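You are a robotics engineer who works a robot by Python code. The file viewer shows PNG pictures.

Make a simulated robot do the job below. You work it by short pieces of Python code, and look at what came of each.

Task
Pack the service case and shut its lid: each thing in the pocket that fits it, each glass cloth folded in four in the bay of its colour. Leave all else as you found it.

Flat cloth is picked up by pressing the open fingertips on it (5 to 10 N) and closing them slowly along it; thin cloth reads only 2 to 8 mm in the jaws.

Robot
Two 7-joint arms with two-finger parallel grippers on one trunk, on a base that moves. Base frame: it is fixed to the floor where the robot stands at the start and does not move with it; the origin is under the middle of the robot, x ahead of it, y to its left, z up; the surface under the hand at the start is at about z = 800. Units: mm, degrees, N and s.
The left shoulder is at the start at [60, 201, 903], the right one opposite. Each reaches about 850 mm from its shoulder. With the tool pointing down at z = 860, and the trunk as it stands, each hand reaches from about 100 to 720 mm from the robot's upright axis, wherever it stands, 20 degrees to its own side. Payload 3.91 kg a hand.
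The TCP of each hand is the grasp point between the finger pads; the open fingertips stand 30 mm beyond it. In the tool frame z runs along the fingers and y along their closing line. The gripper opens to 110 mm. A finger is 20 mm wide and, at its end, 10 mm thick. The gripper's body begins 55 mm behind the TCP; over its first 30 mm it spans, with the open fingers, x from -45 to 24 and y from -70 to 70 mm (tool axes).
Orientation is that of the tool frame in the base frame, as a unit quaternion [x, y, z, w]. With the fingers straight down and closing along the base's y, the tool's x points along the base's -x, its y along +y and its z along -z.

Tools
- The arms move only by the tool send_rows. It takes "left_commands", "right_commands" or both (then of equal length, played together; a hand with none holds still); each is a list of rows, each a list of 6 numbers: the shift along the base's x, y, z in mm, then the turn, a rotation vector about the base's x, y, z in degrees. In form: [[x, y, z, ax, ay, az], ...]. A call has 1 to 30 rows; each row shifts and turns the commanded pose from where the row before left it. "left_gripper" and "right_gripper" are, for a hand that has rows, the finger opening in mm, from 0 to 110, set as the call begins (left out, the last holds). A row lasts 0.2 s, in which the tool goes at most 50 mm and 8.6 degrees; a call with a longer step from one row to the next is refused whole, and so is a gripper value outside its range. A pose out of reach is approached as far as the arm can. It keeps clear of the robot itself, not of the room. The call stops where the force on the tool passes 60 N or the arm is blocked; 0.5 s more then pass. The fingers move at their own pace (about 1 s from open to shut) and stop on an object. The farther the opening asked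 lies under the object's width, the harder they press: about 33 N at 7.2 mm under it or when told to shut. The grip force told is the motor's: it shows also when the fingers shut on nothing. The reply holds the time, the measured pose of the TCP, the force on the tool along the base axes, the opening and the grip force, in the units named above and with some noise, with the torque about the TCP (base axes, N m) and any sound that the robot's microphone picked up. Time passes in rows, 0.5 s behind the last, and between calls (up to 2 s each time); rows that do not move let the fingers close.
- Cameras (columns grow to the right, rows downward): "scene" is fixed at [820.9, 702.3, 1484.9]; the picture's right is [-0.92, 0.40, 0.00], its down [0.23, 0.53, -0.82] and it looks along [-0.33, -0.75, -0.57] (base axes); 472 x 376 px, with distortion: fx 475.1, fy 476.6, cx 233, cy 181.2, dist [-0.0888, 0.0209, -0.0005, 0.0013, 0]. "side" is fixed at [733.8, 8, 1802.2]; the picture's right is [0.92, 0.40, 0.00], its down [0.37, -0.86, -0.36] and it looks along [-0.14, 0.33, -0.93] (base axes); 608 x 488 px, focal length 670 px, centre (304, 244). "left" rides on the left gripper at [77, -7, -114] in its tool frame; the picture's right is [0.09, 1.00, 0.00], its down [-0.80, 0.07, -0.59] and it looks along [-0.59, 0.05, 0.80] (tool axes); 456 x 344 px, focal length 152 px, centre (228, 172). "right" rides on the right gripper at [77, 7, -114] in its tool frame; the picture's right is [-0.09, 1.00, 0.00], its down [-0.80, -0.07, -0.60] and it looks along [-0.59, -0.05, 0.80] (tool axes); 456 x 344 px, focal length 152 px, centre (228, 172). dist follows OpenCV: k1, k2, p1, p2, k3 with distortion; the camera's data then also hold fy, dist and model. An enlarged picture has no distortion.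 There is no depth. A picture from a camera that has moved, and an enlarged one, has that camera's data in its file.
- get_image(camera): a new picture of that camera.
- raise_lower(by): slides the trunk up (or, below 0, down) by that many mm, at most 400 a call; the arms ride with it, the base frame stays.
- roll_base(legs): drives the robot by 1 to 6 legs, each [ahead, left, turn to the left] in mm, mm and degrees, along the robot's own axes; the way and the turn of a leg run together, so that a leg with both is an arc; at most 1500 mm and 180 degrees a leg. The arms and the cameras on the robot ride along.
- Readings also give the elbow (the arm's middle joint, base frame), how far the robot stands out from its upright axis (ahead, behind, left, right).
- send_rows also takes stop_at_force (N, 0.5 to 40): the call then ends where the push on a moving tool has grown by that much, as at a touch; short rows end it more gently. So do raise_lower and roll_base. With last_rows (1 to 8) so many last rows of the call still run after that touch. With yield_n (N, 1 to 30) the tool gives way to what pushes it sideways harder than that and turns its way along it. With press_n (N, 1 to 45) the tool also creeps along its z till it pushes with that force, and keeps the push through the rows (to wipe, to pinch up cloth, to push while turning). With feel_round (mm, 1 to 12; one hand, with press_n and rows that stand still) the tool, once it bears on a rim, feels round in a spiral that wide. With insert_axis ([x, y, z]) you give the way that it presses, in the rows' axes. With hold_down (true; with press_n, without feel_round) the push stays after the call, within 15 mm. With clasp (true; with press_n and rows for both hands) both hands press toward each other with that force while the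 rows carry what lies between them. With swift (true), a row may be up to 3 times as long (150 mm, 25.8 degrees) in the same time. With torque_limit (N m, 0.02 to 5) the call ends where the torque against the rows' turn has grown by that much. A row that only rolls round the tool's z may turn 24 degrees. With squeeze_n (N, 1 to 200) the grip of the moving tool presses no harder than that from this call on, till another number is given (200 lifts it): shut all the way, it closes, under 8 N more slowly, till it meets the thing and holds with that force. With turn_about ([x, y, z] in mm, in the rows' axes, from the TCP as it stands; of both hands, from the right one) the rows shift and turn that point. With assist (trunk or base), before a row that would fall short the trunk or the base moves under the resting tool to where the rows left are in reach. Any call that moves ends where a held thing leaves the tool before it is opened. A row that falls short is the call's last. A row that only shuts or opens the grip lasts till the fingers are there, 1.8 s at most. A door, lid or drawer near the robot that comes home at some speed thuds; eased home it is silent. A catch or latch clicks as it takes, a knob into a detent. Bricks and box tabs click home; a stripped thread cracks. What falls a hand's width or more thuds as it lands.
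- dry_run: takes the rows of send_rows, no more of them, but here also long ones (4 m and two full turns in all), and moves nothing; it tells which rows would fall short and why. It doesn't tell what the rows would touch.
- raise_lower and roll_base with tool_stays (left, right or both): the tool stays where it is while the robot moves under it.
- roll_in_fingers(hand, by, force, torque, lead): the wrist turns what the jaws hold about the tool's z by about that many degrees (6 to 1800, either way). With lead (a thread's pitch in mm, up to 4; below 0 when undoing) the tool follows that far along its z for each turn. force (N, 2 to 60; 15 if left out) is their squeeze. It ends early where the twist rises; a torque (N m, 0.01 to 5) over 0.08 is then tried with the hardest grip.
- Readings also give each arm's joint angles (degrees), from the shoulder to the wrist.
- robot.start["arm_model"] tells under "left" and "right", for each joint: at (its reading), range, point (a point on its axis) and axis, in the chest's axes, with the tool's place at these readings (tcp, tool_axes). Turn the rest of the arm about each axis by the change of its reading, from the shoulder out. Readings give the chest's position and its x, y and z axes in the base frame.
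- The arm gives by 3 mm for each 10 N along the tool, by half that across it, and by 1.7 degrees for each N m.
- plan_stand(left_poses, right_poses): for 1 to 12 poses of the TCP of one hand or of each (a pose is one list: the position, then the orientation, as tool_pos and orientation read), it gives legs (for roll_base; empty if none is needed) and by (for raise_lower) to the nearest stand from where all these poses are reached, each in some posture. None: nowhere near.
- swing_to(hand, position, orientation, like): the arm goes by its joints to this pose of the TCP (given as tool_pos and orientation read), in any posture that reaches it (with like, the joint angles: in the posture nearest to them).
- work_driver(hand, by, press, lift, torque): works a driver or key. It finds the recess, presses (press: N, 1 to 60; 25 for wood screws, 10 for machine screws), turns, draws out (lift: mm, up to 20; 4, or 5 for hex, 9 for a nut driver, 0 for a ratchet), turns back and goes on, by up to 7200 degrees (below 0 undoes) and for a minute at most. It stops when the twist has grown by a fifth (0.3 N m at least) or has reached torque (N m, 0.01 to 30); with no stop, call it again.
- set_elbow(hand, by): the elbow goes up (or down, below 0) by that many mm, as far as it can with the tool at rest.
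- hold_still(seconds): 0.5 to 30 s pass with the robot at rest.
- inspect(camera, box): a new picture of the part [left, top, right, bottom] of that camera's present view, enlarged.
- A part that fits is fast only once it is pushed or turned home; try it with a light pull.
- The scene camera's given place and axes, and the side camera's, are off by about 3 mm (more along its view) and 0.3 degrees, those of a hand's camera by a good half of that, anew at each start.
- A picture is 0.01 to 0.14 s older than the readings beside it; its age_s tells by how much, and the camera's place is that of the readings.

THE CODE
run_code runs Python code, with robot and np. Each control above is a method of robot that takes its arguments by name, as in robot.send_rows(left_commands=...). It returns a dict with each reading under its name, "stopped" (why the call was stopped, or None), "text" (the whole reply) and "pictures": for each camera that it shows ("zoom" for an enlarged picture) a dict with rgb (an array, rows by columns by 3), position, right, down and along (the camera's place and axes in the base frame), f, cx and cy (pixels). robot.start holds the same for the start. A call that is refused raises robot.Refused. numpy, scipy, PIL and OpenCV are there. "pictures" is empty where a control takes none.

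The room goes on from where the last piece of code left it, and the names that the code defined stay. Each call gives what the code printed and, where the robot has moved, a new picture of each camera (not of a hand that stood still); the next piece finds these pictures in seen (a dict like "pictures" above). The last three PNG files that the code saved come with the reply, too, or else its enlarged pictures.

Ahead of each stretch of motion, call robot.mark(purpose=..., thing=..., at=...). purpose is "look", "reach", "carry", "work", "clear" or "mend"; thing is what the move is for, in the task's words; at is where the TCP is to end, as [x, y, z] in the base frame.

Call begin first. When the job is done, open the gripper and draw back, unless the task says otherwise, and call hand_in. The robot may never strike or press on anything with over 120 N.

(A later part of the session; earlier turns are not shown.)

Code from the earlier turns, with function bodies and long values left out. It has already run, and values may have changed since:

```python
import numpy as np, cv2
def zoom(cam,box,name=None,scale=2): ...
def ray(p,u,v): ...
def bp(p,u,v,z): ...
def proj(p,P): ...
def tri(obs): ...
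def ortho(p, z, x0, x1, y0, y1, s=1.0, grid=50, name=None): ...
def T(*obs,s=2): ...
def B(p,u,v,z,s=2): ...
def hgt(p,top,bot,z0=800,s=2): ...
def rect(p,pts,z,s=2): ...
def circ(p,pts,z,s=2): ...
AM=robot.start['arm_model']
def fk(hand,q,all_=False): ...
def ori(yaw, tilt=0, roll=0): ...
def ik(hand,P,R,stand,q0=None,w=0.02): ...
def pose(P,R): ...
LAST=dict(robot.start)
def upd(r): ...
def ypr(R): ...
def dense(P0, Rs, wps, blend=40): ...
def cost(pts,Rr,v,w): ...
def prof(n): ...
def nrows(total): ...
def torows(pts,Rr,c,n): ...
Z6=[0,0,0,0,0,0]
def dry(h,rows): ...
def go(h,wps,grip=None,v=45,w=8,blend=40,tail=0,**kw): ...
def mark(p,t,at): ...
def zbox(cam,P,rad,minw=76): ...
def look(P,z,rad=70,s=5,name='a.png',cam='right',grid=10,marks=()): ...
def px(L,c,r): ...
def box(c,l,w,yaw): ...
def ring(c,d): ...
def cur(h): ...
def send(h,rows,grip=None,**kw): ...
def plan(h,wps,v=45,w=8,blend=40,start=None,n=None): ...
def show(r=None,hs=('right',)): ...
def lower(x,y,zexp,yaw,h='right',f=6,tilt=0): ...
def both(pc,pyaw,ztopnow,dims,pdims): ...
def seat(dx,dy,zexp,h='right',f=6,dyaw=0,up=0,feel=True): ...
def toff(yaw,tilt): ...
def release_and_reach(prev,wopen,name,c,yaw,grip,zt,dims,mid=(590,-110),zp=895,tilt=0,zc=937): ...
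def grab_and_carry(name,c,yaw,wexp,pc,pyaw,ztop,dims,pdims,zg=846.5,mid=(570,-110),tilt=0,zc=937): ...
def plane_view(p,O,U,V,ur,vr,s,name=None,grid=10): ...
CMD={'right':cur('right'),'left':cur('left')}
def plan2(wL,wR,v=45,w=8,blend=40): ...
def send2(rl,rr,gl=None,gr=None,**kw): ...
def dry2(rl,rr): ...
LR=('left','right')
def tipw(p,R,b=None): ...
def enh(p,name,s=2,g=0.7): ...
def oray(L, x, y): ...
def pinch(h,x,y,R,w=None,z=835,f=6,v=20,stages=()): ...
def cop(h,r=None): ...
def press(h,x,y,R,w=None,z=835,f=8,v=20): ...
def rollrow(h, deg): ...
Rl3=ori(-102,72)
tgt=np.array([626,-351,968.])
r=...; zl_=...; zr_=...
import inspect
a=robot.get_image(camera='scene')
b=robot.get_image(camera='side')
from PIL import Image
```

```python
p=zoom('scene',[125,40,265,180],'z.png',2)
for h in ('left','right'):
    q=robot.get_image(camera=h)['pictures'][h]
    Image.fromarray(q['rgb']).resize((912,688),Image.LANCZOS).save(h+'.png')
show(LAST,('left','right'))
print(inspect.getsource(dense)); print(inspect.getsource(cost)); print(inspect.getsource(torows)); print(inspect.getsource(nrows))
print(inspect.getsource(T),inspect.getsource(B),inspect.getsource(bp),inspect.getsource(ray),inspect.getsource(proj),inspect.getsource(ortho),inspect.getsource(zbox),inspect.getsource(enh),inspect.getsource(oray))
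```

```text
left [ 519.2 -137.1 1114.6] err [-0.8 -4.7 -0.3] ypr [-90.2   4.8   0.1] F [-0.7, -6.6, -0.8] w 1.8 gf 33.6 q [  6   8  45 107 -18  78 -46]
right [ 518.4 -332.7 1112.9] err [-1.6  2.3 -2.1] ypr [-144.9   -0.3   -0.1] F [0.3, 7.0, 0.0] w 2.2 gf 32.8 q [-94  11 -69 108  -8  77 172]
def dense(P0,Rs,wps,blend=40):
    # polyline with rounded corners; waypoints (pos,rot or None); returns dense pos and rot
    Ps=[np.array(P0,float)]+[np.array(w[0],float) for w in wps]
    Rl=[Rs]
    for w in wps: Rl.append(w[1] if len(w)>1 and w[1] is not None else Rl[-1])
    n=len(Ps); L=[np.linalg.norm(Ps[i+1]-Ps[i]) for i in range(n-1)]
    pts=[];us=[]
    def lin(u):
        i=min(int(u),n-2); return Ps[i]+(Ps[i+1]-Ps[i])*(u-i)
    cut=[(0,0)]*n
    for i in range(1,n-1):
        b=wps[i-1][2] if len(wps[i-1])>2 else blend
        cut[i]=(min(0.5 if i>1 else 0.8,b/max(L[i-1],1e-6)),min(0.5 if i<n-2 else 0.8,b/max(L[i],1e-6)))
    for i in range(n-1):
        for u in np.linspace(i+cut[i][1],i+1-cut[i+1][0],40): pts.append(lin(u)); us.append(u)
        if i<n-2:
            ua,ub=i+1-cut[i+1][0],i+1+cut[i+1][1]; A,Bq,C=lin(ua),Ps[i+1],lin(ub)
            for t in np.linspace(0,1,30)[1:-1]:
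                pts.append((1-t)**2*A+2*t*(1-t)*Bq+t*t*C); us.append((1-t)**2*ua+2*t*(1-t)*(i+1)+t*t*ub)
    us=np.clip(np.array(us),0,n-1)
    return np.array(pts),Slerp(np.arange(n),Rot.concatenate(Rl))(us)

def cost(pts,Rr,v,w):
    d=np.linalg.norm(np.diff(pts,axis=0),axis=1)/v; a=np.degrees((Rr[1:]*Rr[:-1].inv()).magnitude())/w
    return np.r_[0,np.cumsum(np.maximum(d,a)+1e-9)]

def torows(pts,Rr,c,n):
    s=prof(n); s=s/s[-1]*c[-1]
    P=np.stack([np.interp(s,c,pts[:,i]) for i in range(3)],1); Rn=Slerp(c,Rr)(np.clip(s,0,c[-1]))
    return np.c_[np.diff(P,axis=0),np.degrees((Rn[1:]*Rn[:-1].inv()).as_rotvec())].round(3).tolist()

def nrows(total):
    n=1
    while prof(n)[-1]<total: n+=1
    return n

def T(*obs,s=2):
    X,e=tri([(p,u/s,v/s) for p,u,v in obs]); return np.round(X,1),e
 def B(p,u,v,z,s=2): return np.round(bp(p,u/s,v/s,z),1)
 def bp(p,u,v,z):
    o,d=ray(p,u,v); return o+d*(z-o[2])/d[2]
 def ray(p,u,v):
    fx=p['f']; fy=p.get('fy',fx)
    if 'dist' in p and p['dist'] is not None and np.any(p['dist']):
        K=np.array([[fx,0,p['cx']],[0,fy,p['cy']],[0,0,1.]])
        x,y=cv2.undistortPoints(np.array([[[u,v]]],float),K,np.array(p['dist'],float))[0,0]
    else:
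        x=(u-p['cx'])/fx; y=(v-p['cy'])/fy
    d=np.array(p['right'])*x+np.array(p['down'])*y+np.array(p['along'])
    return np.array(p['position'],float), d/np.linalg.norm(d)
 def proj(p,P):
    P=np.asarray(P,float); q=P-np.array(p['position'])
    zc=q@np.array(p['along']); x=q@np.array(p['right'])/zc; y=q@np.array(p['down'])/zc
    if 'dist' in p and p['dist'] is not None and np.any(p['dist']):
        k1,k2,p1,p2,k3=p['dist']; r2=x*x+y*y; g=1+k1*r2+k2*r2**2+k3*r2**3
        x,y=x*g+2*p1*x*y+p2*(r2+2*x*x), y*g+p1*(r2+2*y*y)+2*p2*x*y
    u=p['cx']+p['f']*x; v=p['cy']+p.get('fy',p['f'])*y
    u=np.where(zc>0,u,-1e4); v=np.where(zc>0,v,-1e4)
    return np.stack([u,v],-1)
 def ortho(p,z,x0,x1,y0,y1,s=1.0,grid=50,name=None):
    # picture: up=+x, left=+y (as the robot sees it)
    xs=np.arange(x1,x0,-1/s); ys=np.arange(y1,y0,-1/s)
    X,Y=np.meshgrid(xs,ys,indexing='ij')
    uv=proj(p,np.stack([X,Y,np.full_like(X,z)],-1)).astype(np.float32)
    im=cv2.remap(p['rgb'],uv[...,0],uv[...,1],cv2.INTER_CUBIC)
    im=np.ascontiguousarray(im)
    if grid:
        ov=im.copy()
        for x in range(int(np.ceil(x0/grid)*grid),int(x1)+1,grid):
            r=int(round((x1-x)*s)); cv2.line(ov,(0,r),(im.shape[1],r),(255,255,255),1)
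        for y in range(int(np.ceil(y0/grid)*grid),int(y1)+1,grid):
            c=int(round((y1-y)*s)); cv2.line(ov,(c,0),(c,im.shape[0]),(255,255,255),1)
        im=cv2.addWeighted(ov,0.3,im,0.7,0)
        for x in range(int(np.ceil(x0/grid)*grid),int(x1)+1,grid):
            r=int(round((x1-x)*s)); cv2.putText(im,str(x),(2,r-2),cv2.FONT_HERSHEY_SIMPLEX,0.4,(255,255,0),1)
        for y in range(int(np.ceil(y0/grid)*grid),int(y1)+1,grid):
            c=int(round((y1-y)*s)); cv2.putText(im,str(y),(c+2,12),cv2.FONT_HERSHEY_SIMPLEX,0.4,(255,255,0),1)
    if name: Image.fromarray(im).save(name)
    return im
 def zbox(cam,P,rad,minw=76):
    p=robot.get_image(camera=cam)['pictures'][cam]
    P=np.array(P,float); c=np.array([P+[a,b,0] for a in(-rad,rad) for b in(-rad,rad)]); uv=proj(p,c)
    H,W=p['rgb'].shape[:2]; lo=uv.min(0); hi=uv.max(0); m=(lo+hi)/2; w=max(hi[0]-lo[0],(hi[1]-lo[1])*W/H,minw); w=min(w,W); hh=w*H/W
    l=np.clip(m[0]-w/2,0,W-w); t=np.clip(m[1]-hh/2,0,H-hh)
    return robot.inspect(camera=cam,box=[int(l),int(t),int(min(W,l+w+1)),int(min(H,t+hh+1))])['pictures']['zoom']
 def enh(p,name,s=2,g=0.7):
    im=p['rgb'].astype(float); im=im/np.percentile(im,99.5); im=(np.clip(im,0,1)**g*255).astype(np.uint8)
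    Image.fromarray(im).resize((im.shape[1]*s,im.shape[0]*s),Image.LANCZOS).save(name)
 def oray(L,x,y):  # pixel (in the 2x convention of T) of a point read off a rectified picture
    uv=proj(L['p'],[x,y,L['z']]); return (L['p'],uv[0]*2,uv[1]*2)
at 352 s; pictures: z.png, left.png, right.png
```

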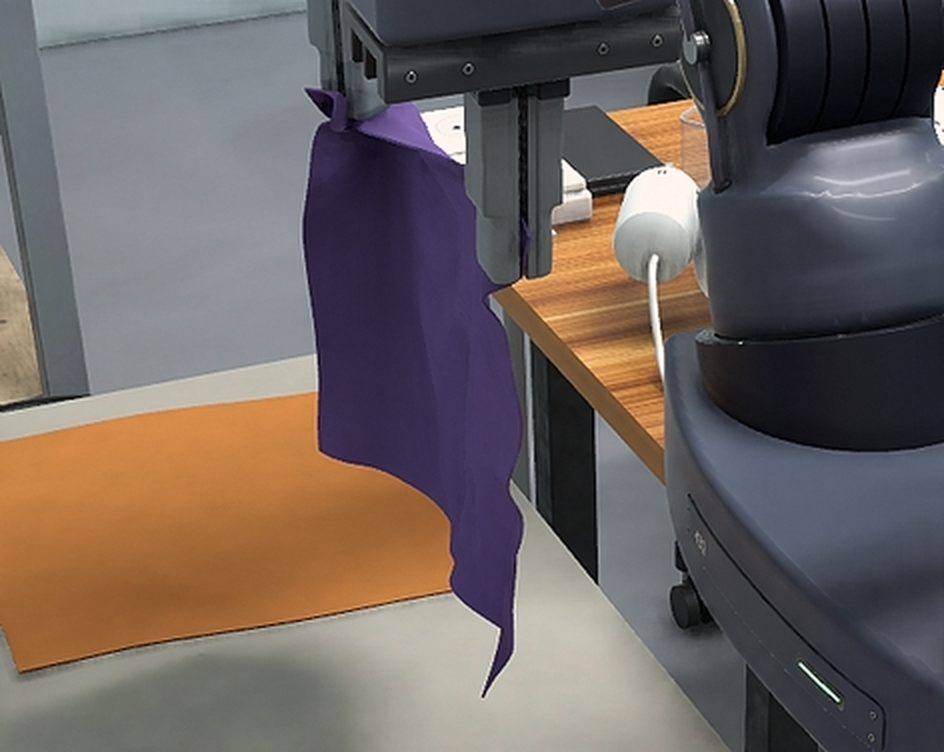

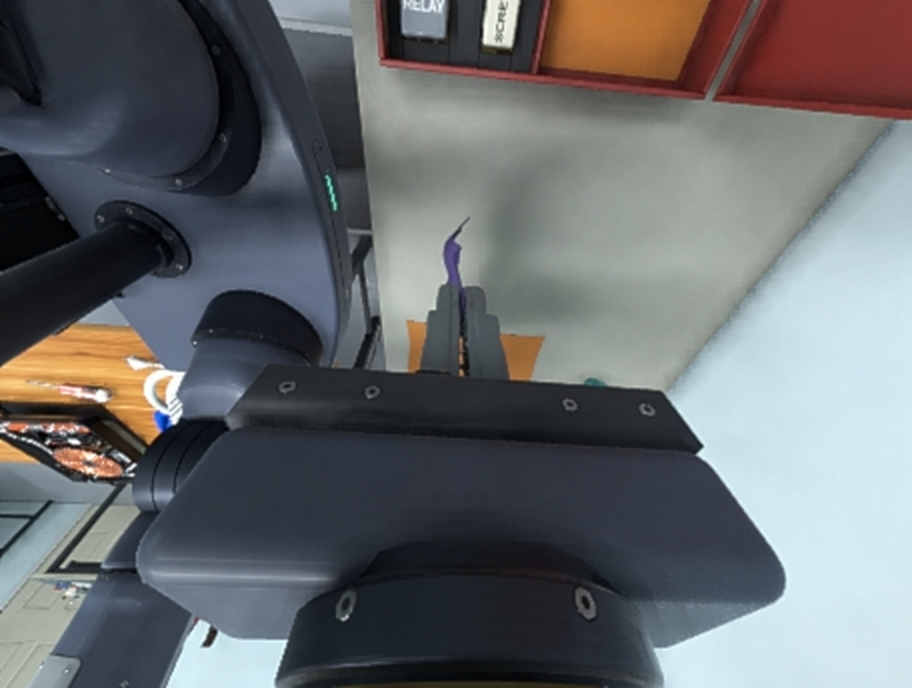

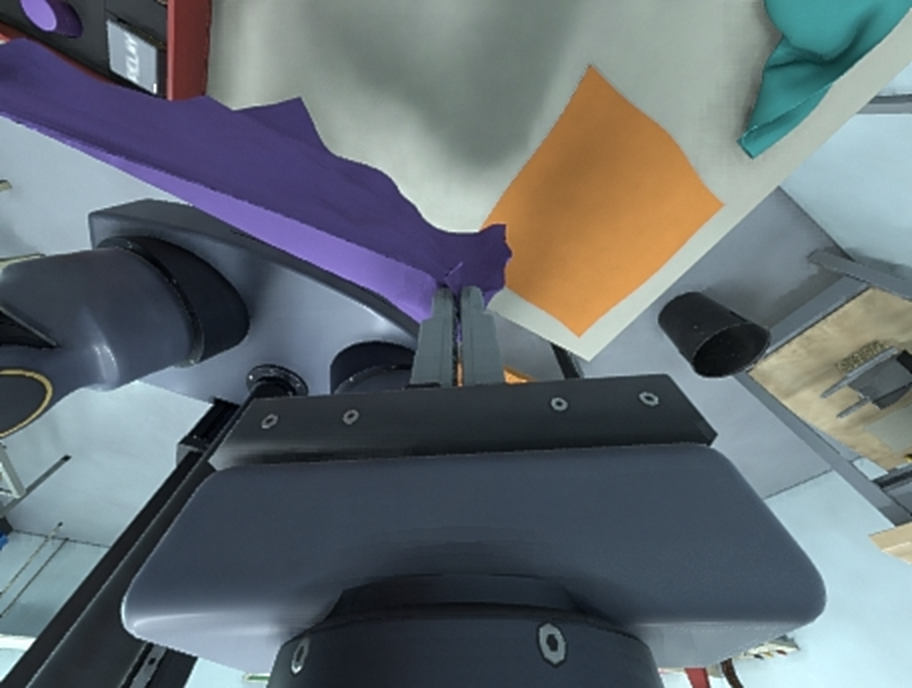

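```python
def layplan(yR0,yR1,zend=826):
    RL=ori(-90,5); 
    wL=[tipw([452,-124,1062],RL,25),tipw([570,-124,935],RL,40),tipw([708,-124,zend],RL)]
    wR=[tipw([452,-317,1062],ori(yR0),25),tipw([570,-317,935],ori((yR0+yR1)/2),40),tipw([700,-317,zend],ori(yR1))]
    return wL,wR
for y0,y1 in ((-135,-145),(-125,-135),(-115,-125)):
    wL,wR=layplan(y0,y1)
    rl,rr=plan2(wL,wR,v=22)
    print(y0,y1,len(rl),dry2(rl,rr))
    for w in wR: print(ik('right',w[0],w[1],(195,-220,0,150),LAST['right_joint angles']))
print(AM['right']['range'])
```

```text
-135 -145 21 True
(array([-129.,   19., -100.,  119.,    1.,   74.,  162.]), np.float64(0.0), np.float64(0.0), array([ 184., -452., 1382.]))
(array([-63.,  34., -51., 114.,   8.,  49., 151.]), np.float64(0.0), np.float64(0.0), array([ 338., -361., 1374.]))
(array([-37.,  58., -37.,  90.,  16.,  45., 146.]), np.float64(0.0), np.float64(0.0), array([ 480., -323., 1282.]))
-125 -135 21 True
(array([-17.,  -1.,  25., 119., -15.,  77., 172.]), np.float64(0.6), np.float64(0.1), array([ 246., -540., 1369.]))
(array([-62.,  33., -48., 114.,   6.,  49., 142.]), np.float64(0.0), np.float64(0.0), array([ 340., -368., 1375.]))
(array([-36.,  57., -35.,  90.,  13.,  44., 138.]), np.float64(0.0), np.float64(0.0), array([ 482., -330., 1284.]))
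-115 -125 21 True
(array([-103.,   -2.,  -59.,  119.,  -16.,   77.,  165.]), np.float64(0.0), np.float64(0.0), array([ 256., -549., 1366.]))
(array([-60.,  32., -46., 114.,   5.,  49., 134.]), np.float64(0.0), np.float64(0.0), array([ 342., -374., 1375.]))
(array([-35.,  56., -33.,  90.,  11.,  44., 130.]), np.float64(0.0), np.float64(0.0), array([ 484., -337., 1285.]))
[[-129.0, 129.0], [-84.0, 118.0], [-147.0, 147.0], [2.0, 152.0], [-164.0, 164.0], [-115.0, 115.0], [-172.0, 172.0]]
at 352 s; pictures: scene, side
```

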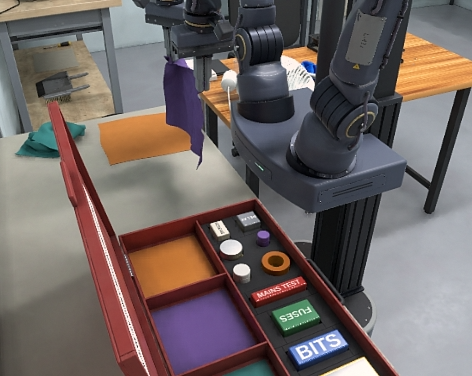

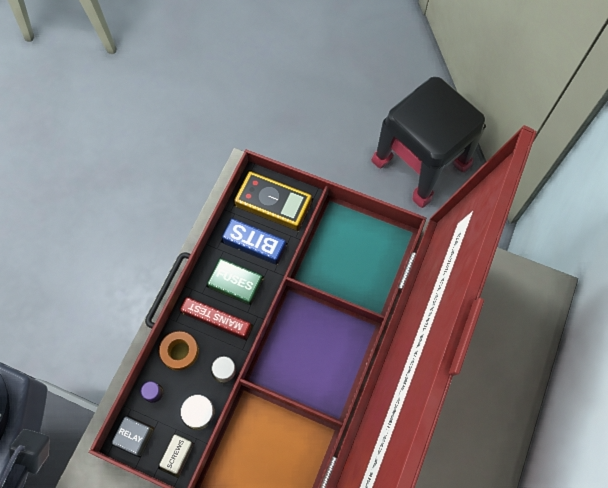

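```python
RL=ori(-90,5)
wL=[tipw([452,-124,1062],RL,25),tipw([570,-124,935],RL,40),tipw([708,-124,822],RL)]
wR=[tipw([452,-318,1062],ori(-133),25),tipw([570,-318,935],ori(-150),40),tipw([700,-318,822],ori(-165))]
rl,rr=plan2(wL,wR,v=20)
ok=dry2(rl,rr); print(len(rl),ok)
if ok:
    mark('work','purple glass cloth',wR[-1][0])
    r=send2(rl,rr); show(r,('left','right'))
    zoom('scene',[105,130,255,250],'z.png')
```

```text
23 True
left [ 708.3 -125.   851.4] err [ 0.3 -3.7 -0.5] ypr [-90.2   4.9  -0. ] F [1.1, -2.1, -0.2] w 1.8 gf 33.4 q [  6  54  24  90 -46  52 -48]
right [ 698.6 -317.7  847.9] err [-1.4  0.3 -4.1] ypr [-165.     0.1    0.1] F [0.7, 1.8, 0.3] w 2.2 gf 33.4 q [-45  65 -51  91  35  48 153]
at 357 s; pictures: scene, right, left, side, z.png
```

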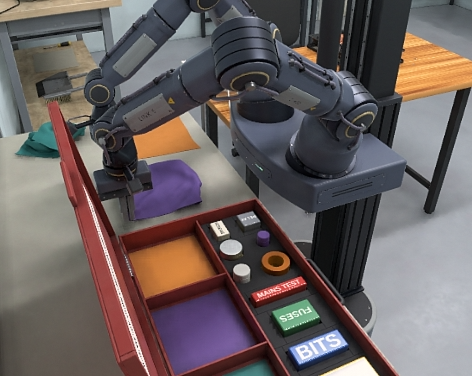

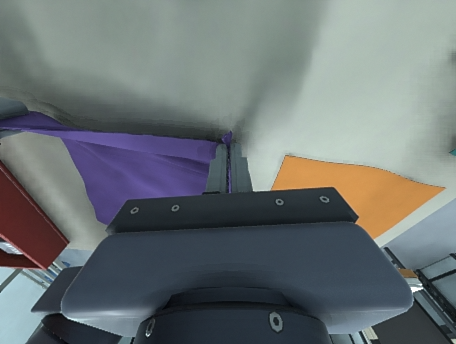

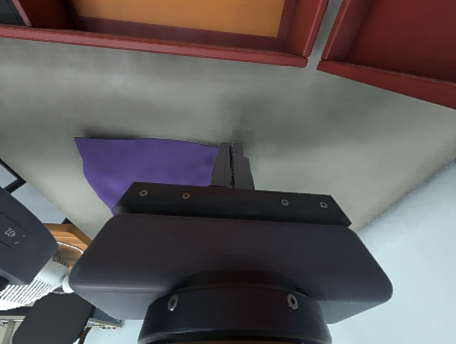

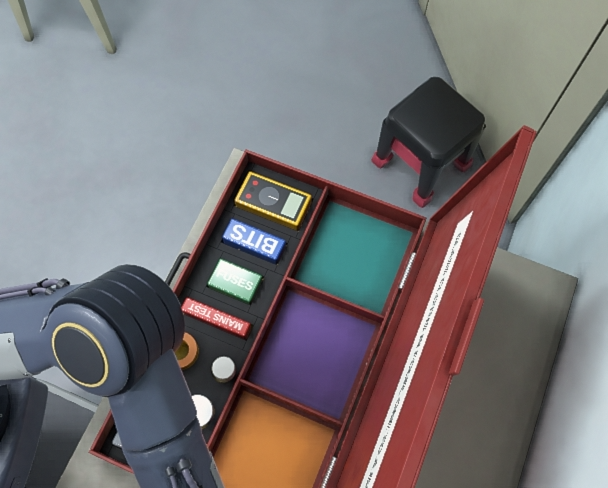

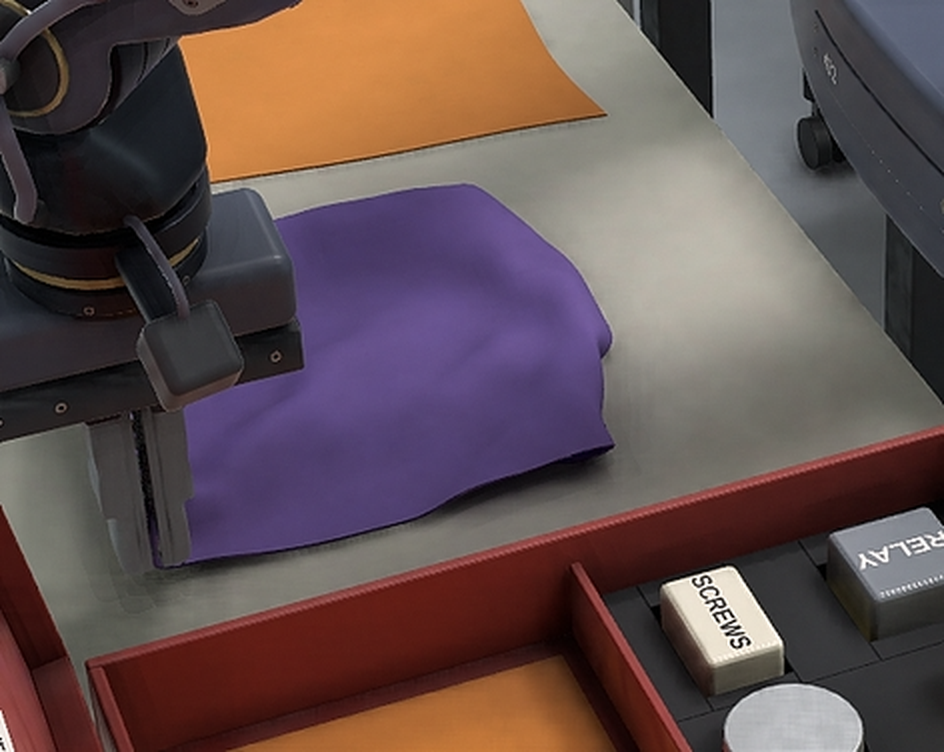

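```python
wL=[tipw([600,-124,965],RL,60),tipw([500,-124,1060],RL,40),tipw([440,-124,1066],RL)]
wR=[tipw([600,-316,965],ori(-152),60),tipw([500,-316,1060],ori(-136),40),tipw([440,-316,1066],ori(-130))]
rl,rr=plan2(wL,wR,v=26)
ok=dry2(rl,rr); print(len(rl),ok)
if ok:
    mark('mend','purple glass cloth',wR[-1][0])
    r=send2(rl,rr); show(r,('left','right'))
    pz=zoom('scene',[140,70,280,210],'z.png')
    pl=robot.get_image(camera='left')['pictures']['left']; enh(pl,'l.png')
    pr=robot.get_image(camera='right')['pictures']['right']; enh(pr,'r.png')
```

```text
17 True
left [ 440.4 -126.3 1097.9] err [ 0.4 -4.9  2. ] ypr [-90.2   5.    0.1] F [0.2, -4.0, -0.2] w 1.8 gf 33.7 q [  5  -8  44 121  -7  74 -50]
right [ 437.5 -315.2 1091.7] err [-2.5  0.8 -4.3] ypr [-130.2   -0.3    0.1] F [0.7, 4.0, 0.1] w 2.2 gf 33.2 q [-130   30 -107  121   10   76  146]
at 363 s; pictures: scene, right, left, side, z.png, l.png, r.png
```

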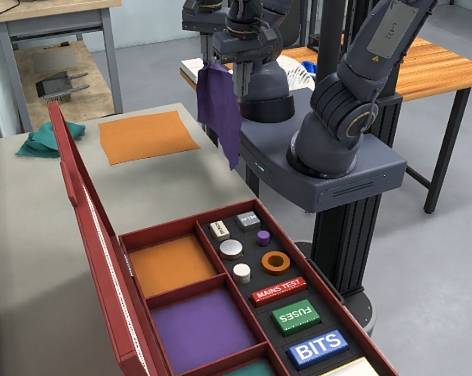

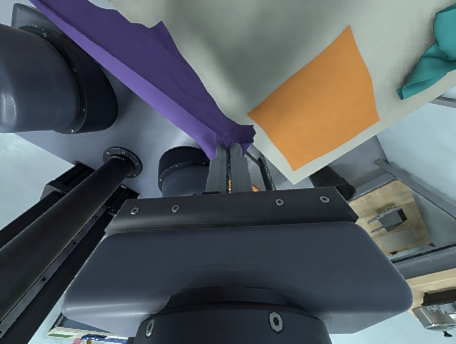

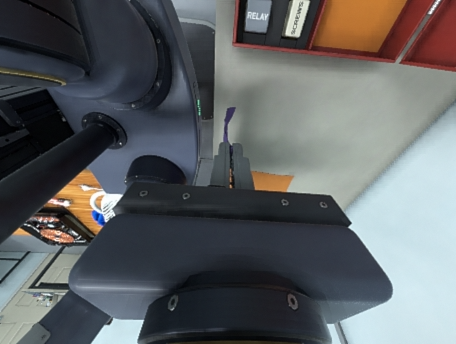

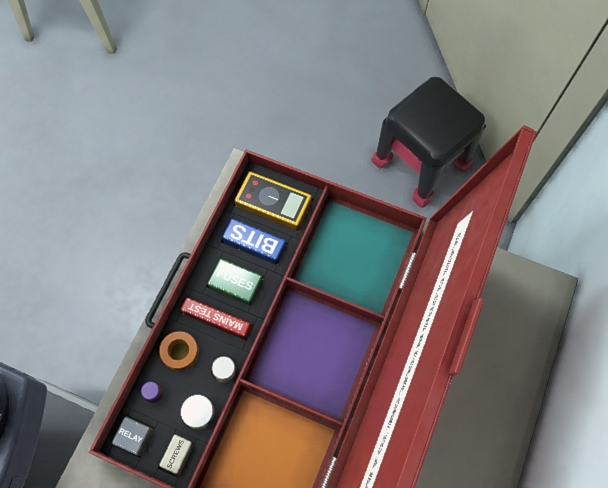

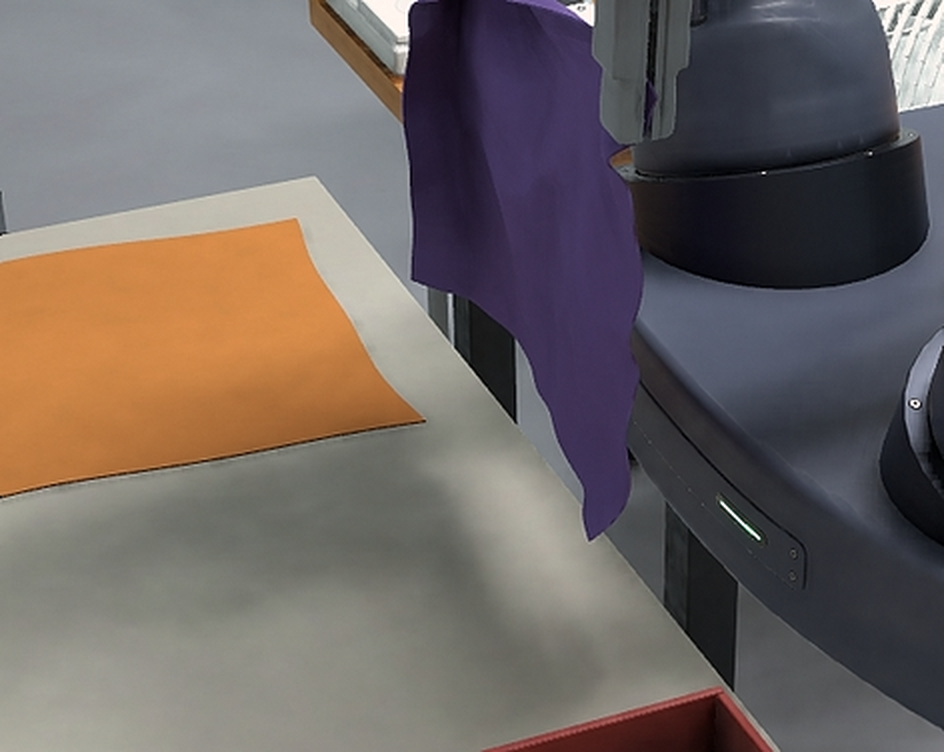

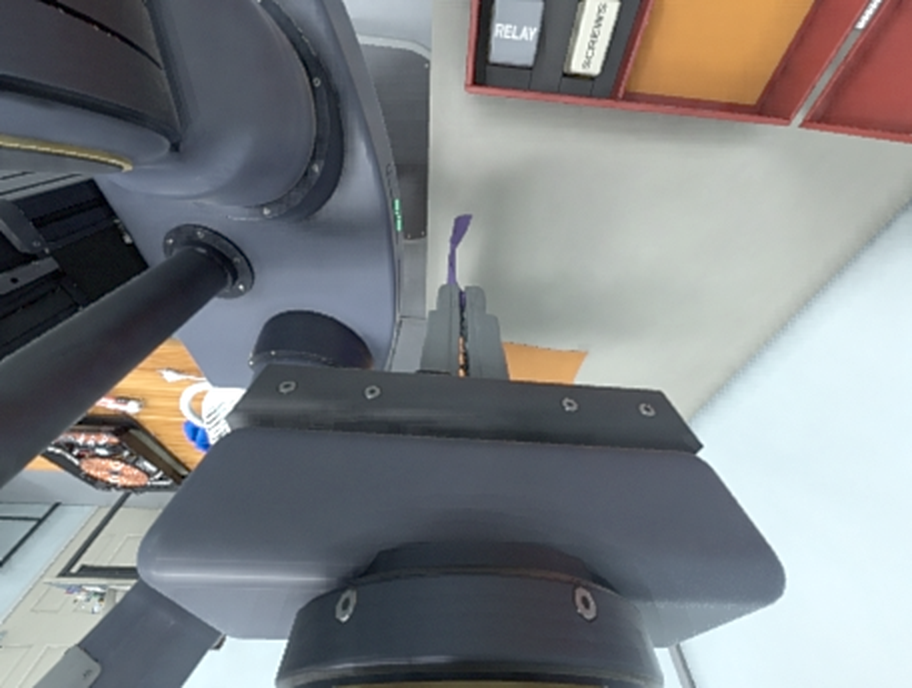

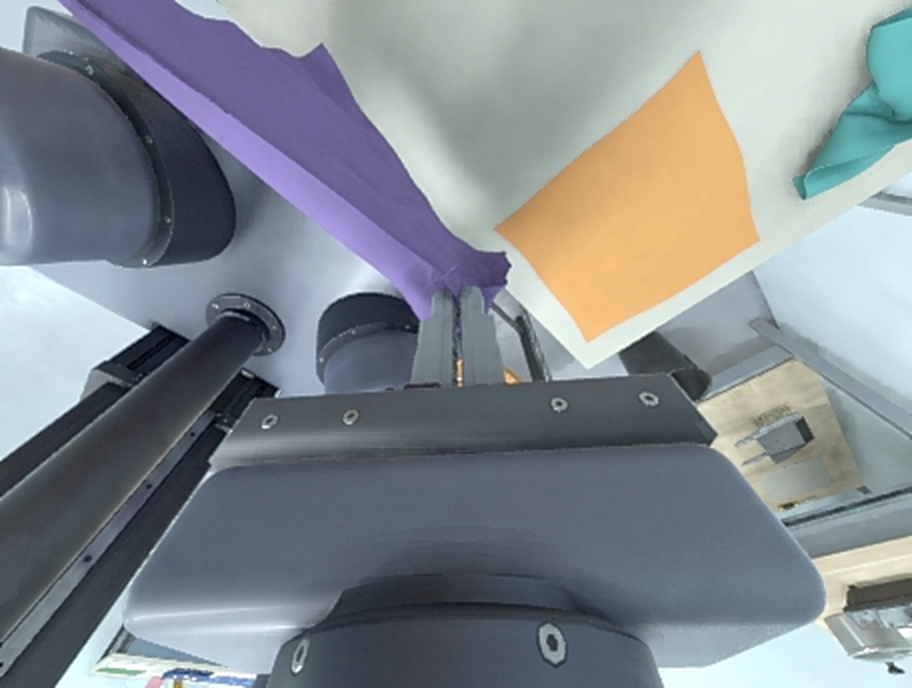

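```python
print('left low corner',T((pz,590,541),(pl,471,215)))
print('right low corner',T((pz,413,280),(pr,507,253)))
print(T((pz,413,280),(pr,510,268)))
```

```text
left low corner (array([ 453.9, -147.7,  867.4]), [array([-4. , -1.1]), array([-1.3, -1.2])])
right low corner (array([ 447.1, -381.9,  879.5]), [array([-1.8,  0.1]), array([-0.8,  0.4])])
(array([ 438. , -403.3,  867.2]), [array([-0.2,  0. ]), array([-0.1,  0. ])])
at 363 s; pictures: none, as the robot has not moved
```

```python
wL=[tipw([441,-116,1004],RL,18),tipw([485,-116,992],RL,25),tipw([550,-116,965],RL)]
wR=[tipw([443,-304,990],ori(-133),18),tipw([484,-304,978],ori(-138),25),tipw([544,-304,952],ori(-146))]
rl,rr=plan2(wL,wR,v=13)
ok=dry2(rl,rr); print(len(rl),ok)
if ok:
    mark('work','purple glass cloth',[690,-311,850])
    r=send2(rl,rr); show(r,('left','right'))
    pz=zoom('scene',[125,110,265,230],'z.png')
    pl=robot.get_image(camera='left')['pictures']['left']; enh(pl,'l.png')
    pr=robot.get_image(camera='right')['pictures']['right']; enh(pr,'r.png')
```

```text
16 True
left [ 550.1 -116.   993.6] err [ 0.1 -2.6 -1.3] ypr [-90.3   4.9   0. ] F [-0.6, -2.1, -0.9] w 1.8 gf 33.1 q [  9  20  38 117 -30  58 -44]
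right [ 542.9 -303.4  979.1] err [-1.1  0.6 -2.9] ypr [-146.2   -0.    -0.1] F [0.3, 2.4, 0.3] w 2.2 gf 32.8 q [-83  47 -76 117  31  57 138]
at 367 s; pictures: scene, right, left, side, z.png, l.png, r.png
```

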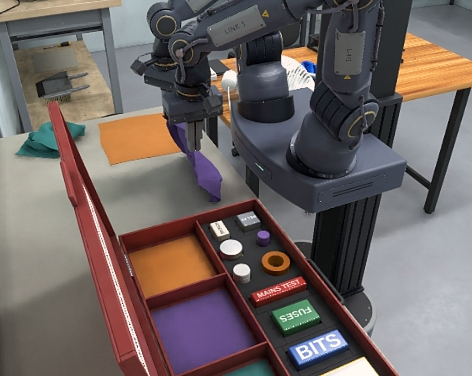

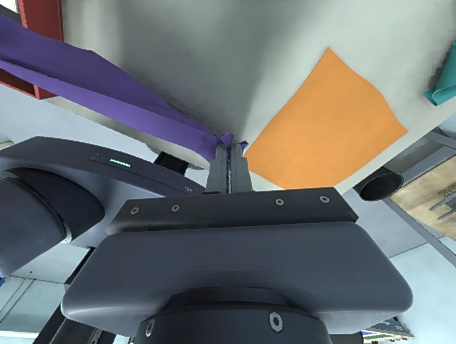

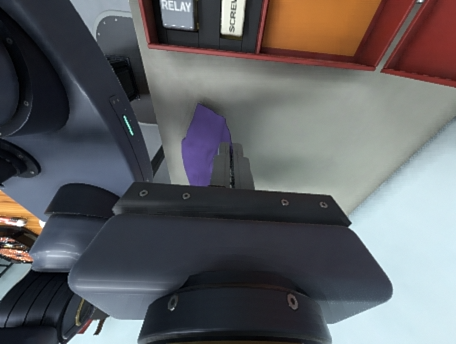

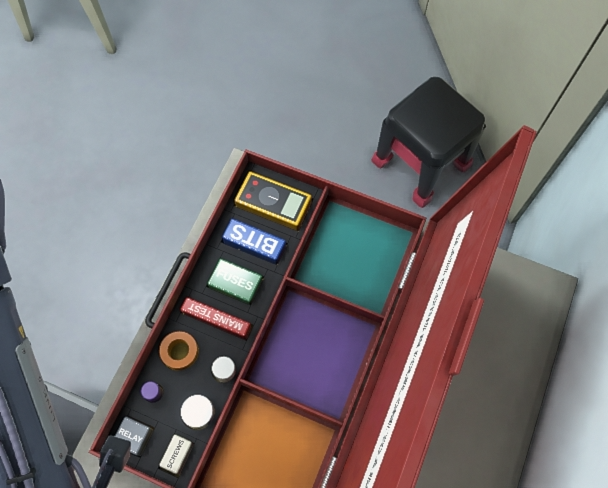

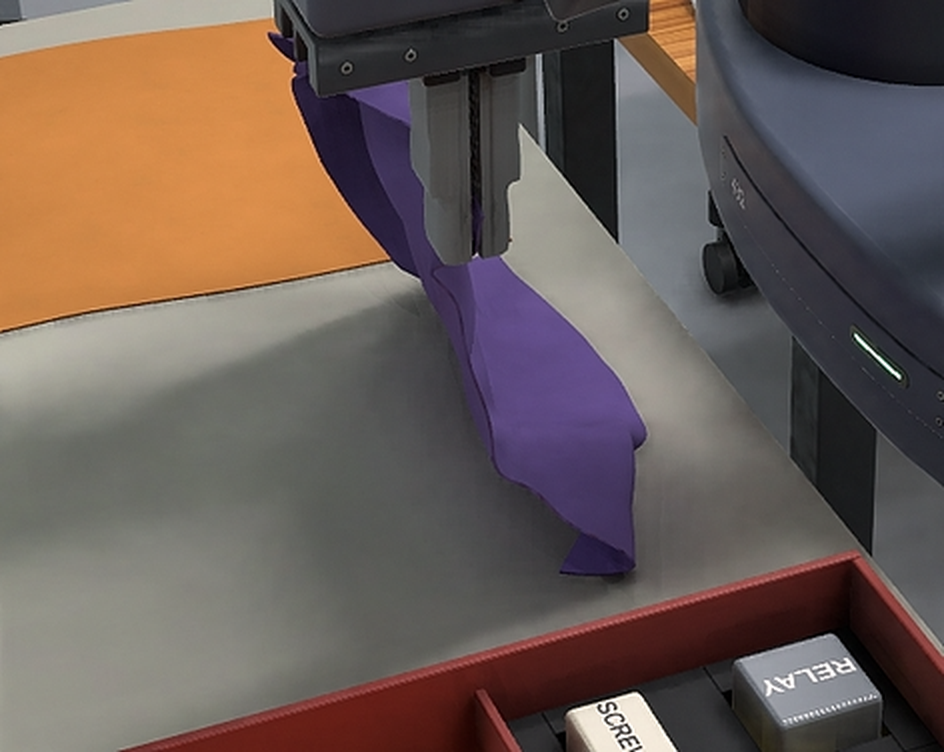

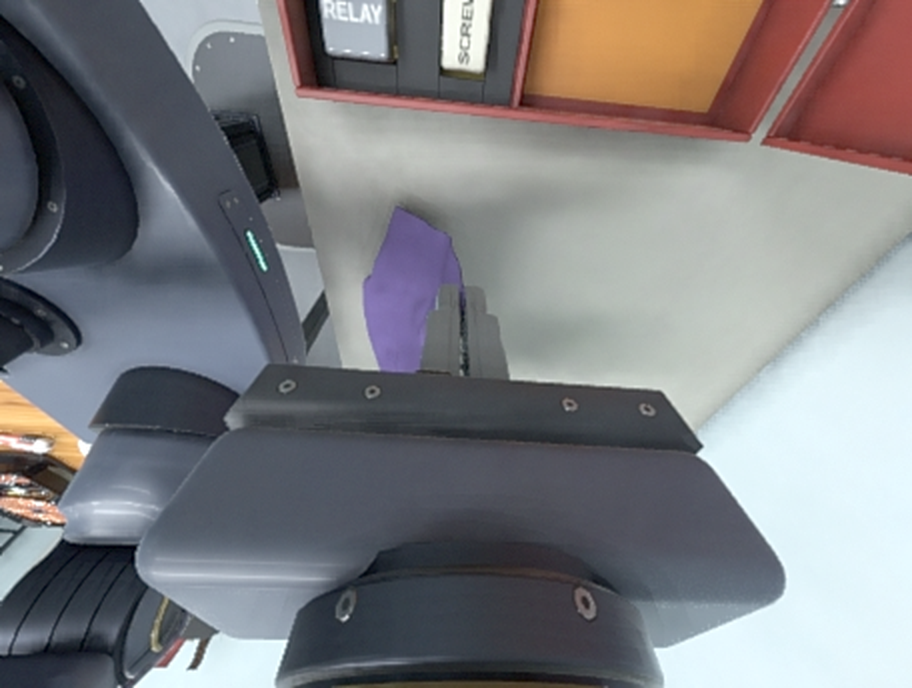

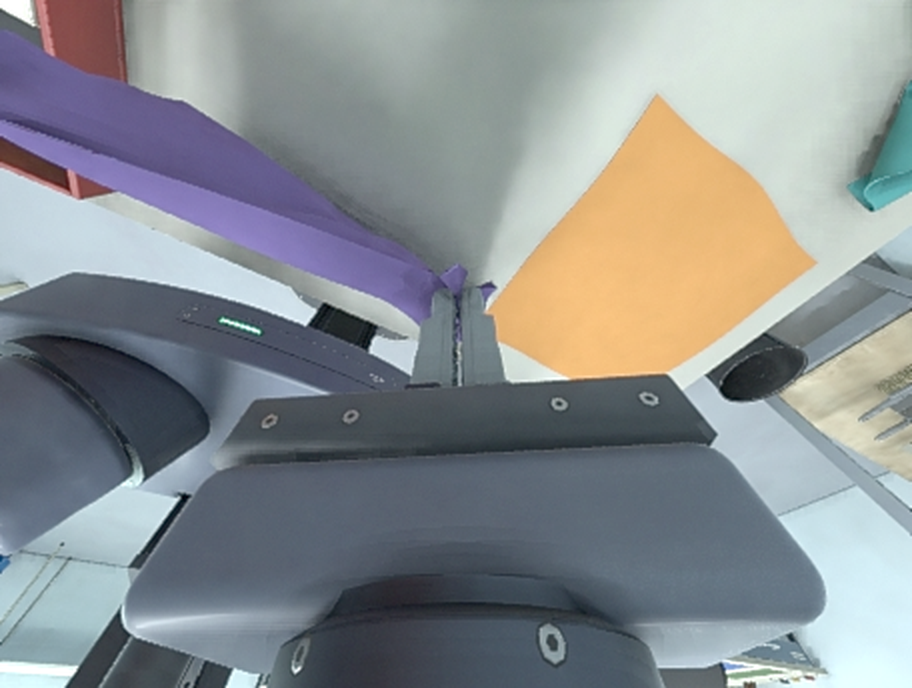

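```python
print('fold',T((pz,634,566),(pl,397,207)))
print('bulge',T((pz,646,435),(pl,364,281)))
print('edge',T((pz,495,466),(pl,450,238)))
print(B(pz,560,572,801),B(pz,634,570,801),B(pz,646,438,803),B(pz,420,278,803))
z1=zoom('scene',[170,140,250,204],'z.png')
z2=zoom('left',[160,90,260,190],'l.png')
z3=zoom('right',[60,30,270,190],'r.png')
```

```text
fold (array([ 492.4, -122.6,  807.6]), [array([-3.2,  0.3]), array([-1.3, -0.5])])
bulge (array([ 452.1, -206. ,  803.1]), [array([-2.3,  0.4]), array([-0.9, -0.2])])
edge (array([ 543.9, -122.8,  868.7]), [array([-1.6, -0.2]), array([-0.7, -0.4])])
[ 513.9 -137.8  801. ] [ 487.8 -127.7  801. ] [ 451.  -203.8  803. ] [ 494.  -355.7  803. ]
at 367 s; pictures: z.png, l.png, r.png
```

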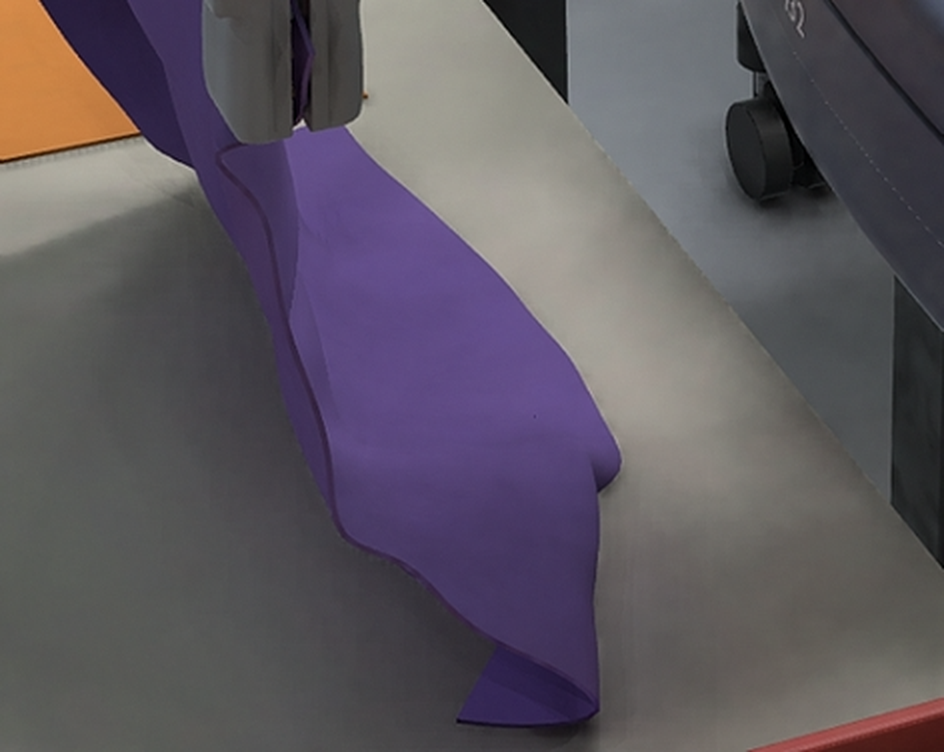

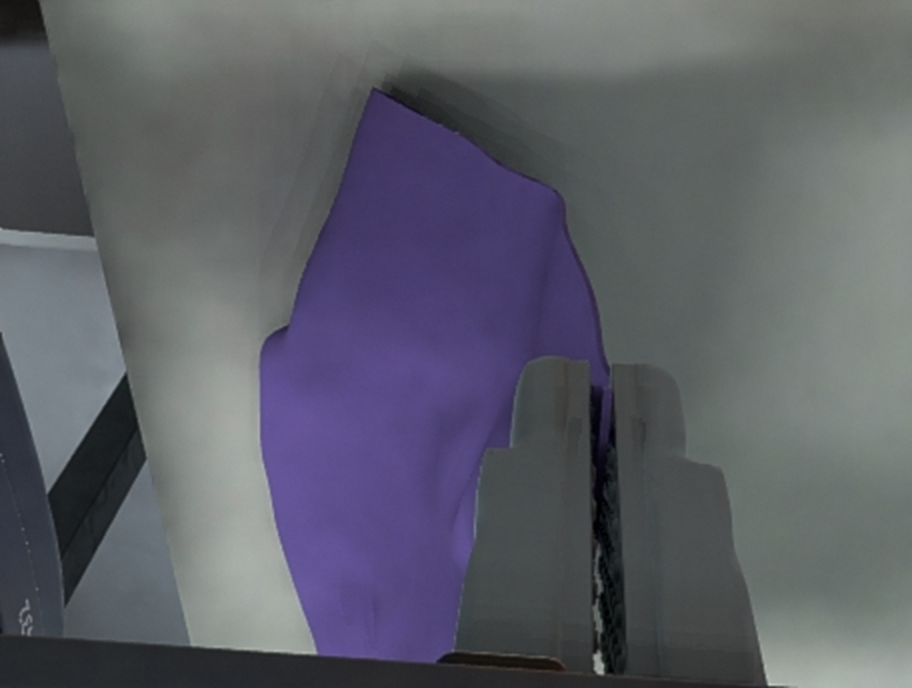

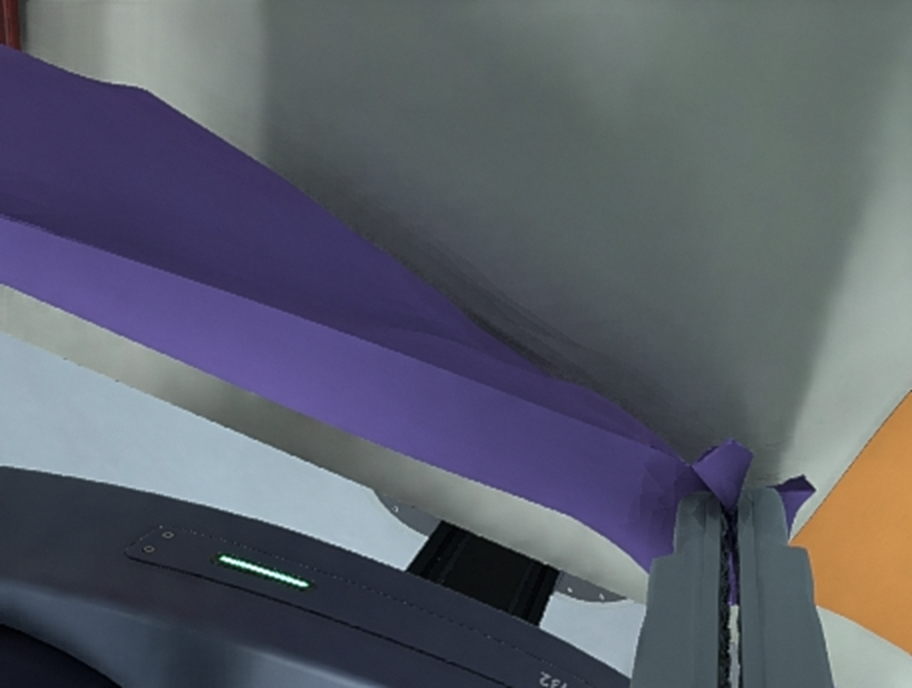

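```python
wL=[tipw([655,-118,925],RL,45),tipw([714,-122,824],RL)]
wR=[tipw([645,-306,915],ori(-160),45),tipw([700,-309,826],ori(-172))]
rl,rr=plan2(wL,wR,v=16)
ok=dry2(rl,rr); print(len(rl),ok)
if ok:
    r=send2(rl,rr); show(r,('left','right'))
    pz=zoom('scene',[105,130,255,250],'z.png')
    pl=robot.get_image(camera='left')['pictures']['left']; enh(pl,'l.png')
    pr=robot.get_image(camera='right')['pictures']['right']; enh(pr,'r.png')
```

```text
16 True
left [ 713.2 -121.9  852.9] err [-0.8 -2.5 -1. ] ypr [-90.2   4.9  -0. ] F [0.2, -0.4, 0.1] w 1.8 gf 32.7 q [  7  54  26  88 -46  54 -48]
right [ 699.  -308.2  853. ] err [-1.   0.8 -3. ] ypr [-172.     0.1    0.1] F [-0.4, 0.0, 0.2] w 2.2 gf 32.9 q [-51  71 -62  90  48  54 153]
at 370 s; pictures: scene, right, left, side, z.png, l.png, r.png
```

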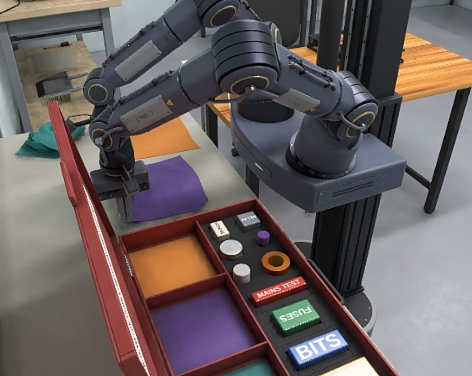

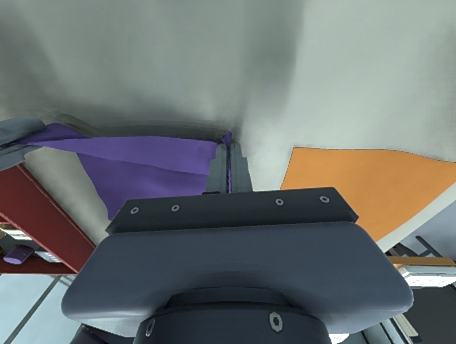

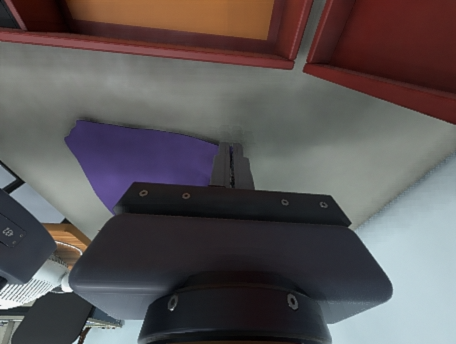

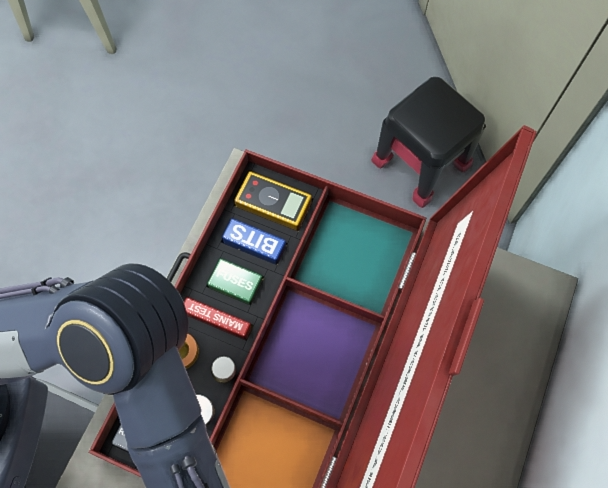

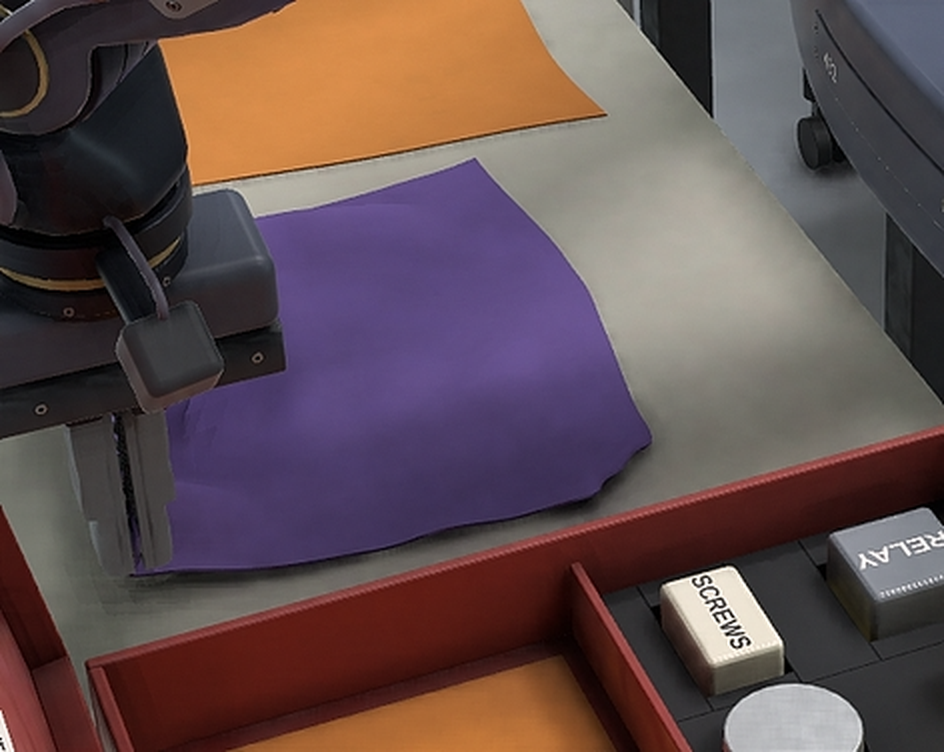

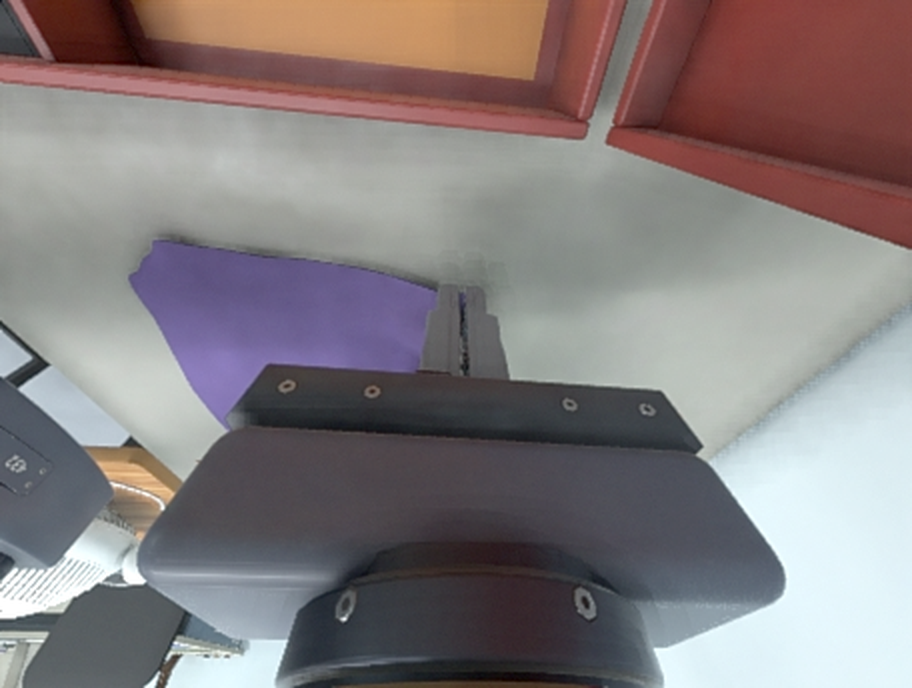

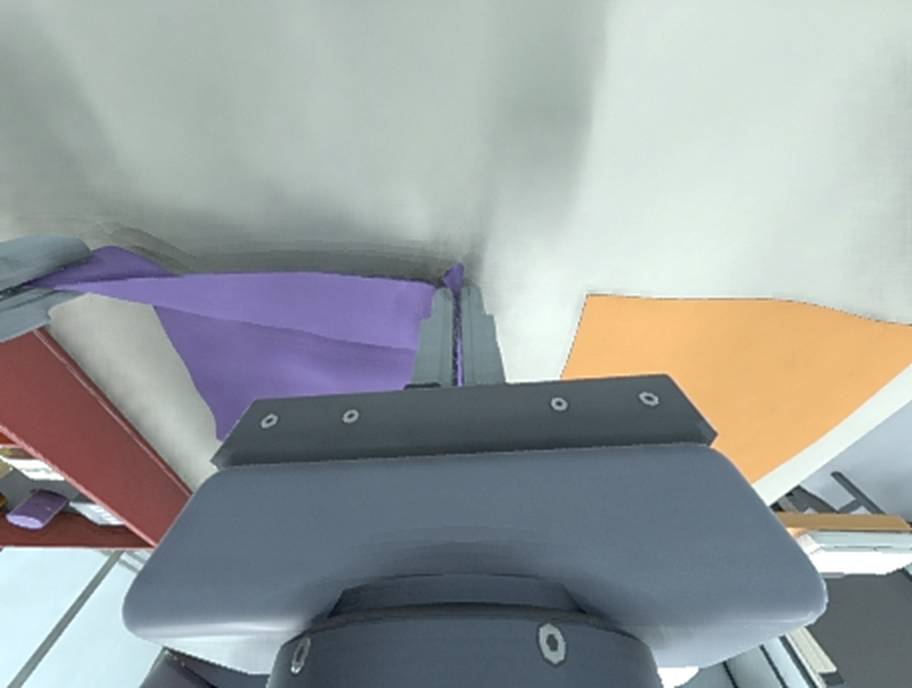

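```python
mark('clear','purple glass cloth',[660,-318,935])
rows=[Z6]*3+plan('right',[([708,-318,900],ori(-165),20),([660,-320,935],ori(-110))],v=25)
r=send('right',rows,40); show(r)
pz=zoom('scene',[105,130,255,250],'z.png')
pl=robot.get_image(camera='left')['pictures']['left']; enh(pl,'l.png')
pr=robot.get_image(camera='right')['pictures']['right']; enh(pr,'r.png')
```

```text
right [ 659.  -319.2  933.2] err [-0.9  0.8 -1.8] ypr [-110.1    0.1    0.2] F [-0.3, 0.1, -0.1] w 40.5 gf 0.1 q [-55  52 -57  99  27  53 103]
at 374 s; pictures: scene, right, side, z.png, l.png, r.png
```

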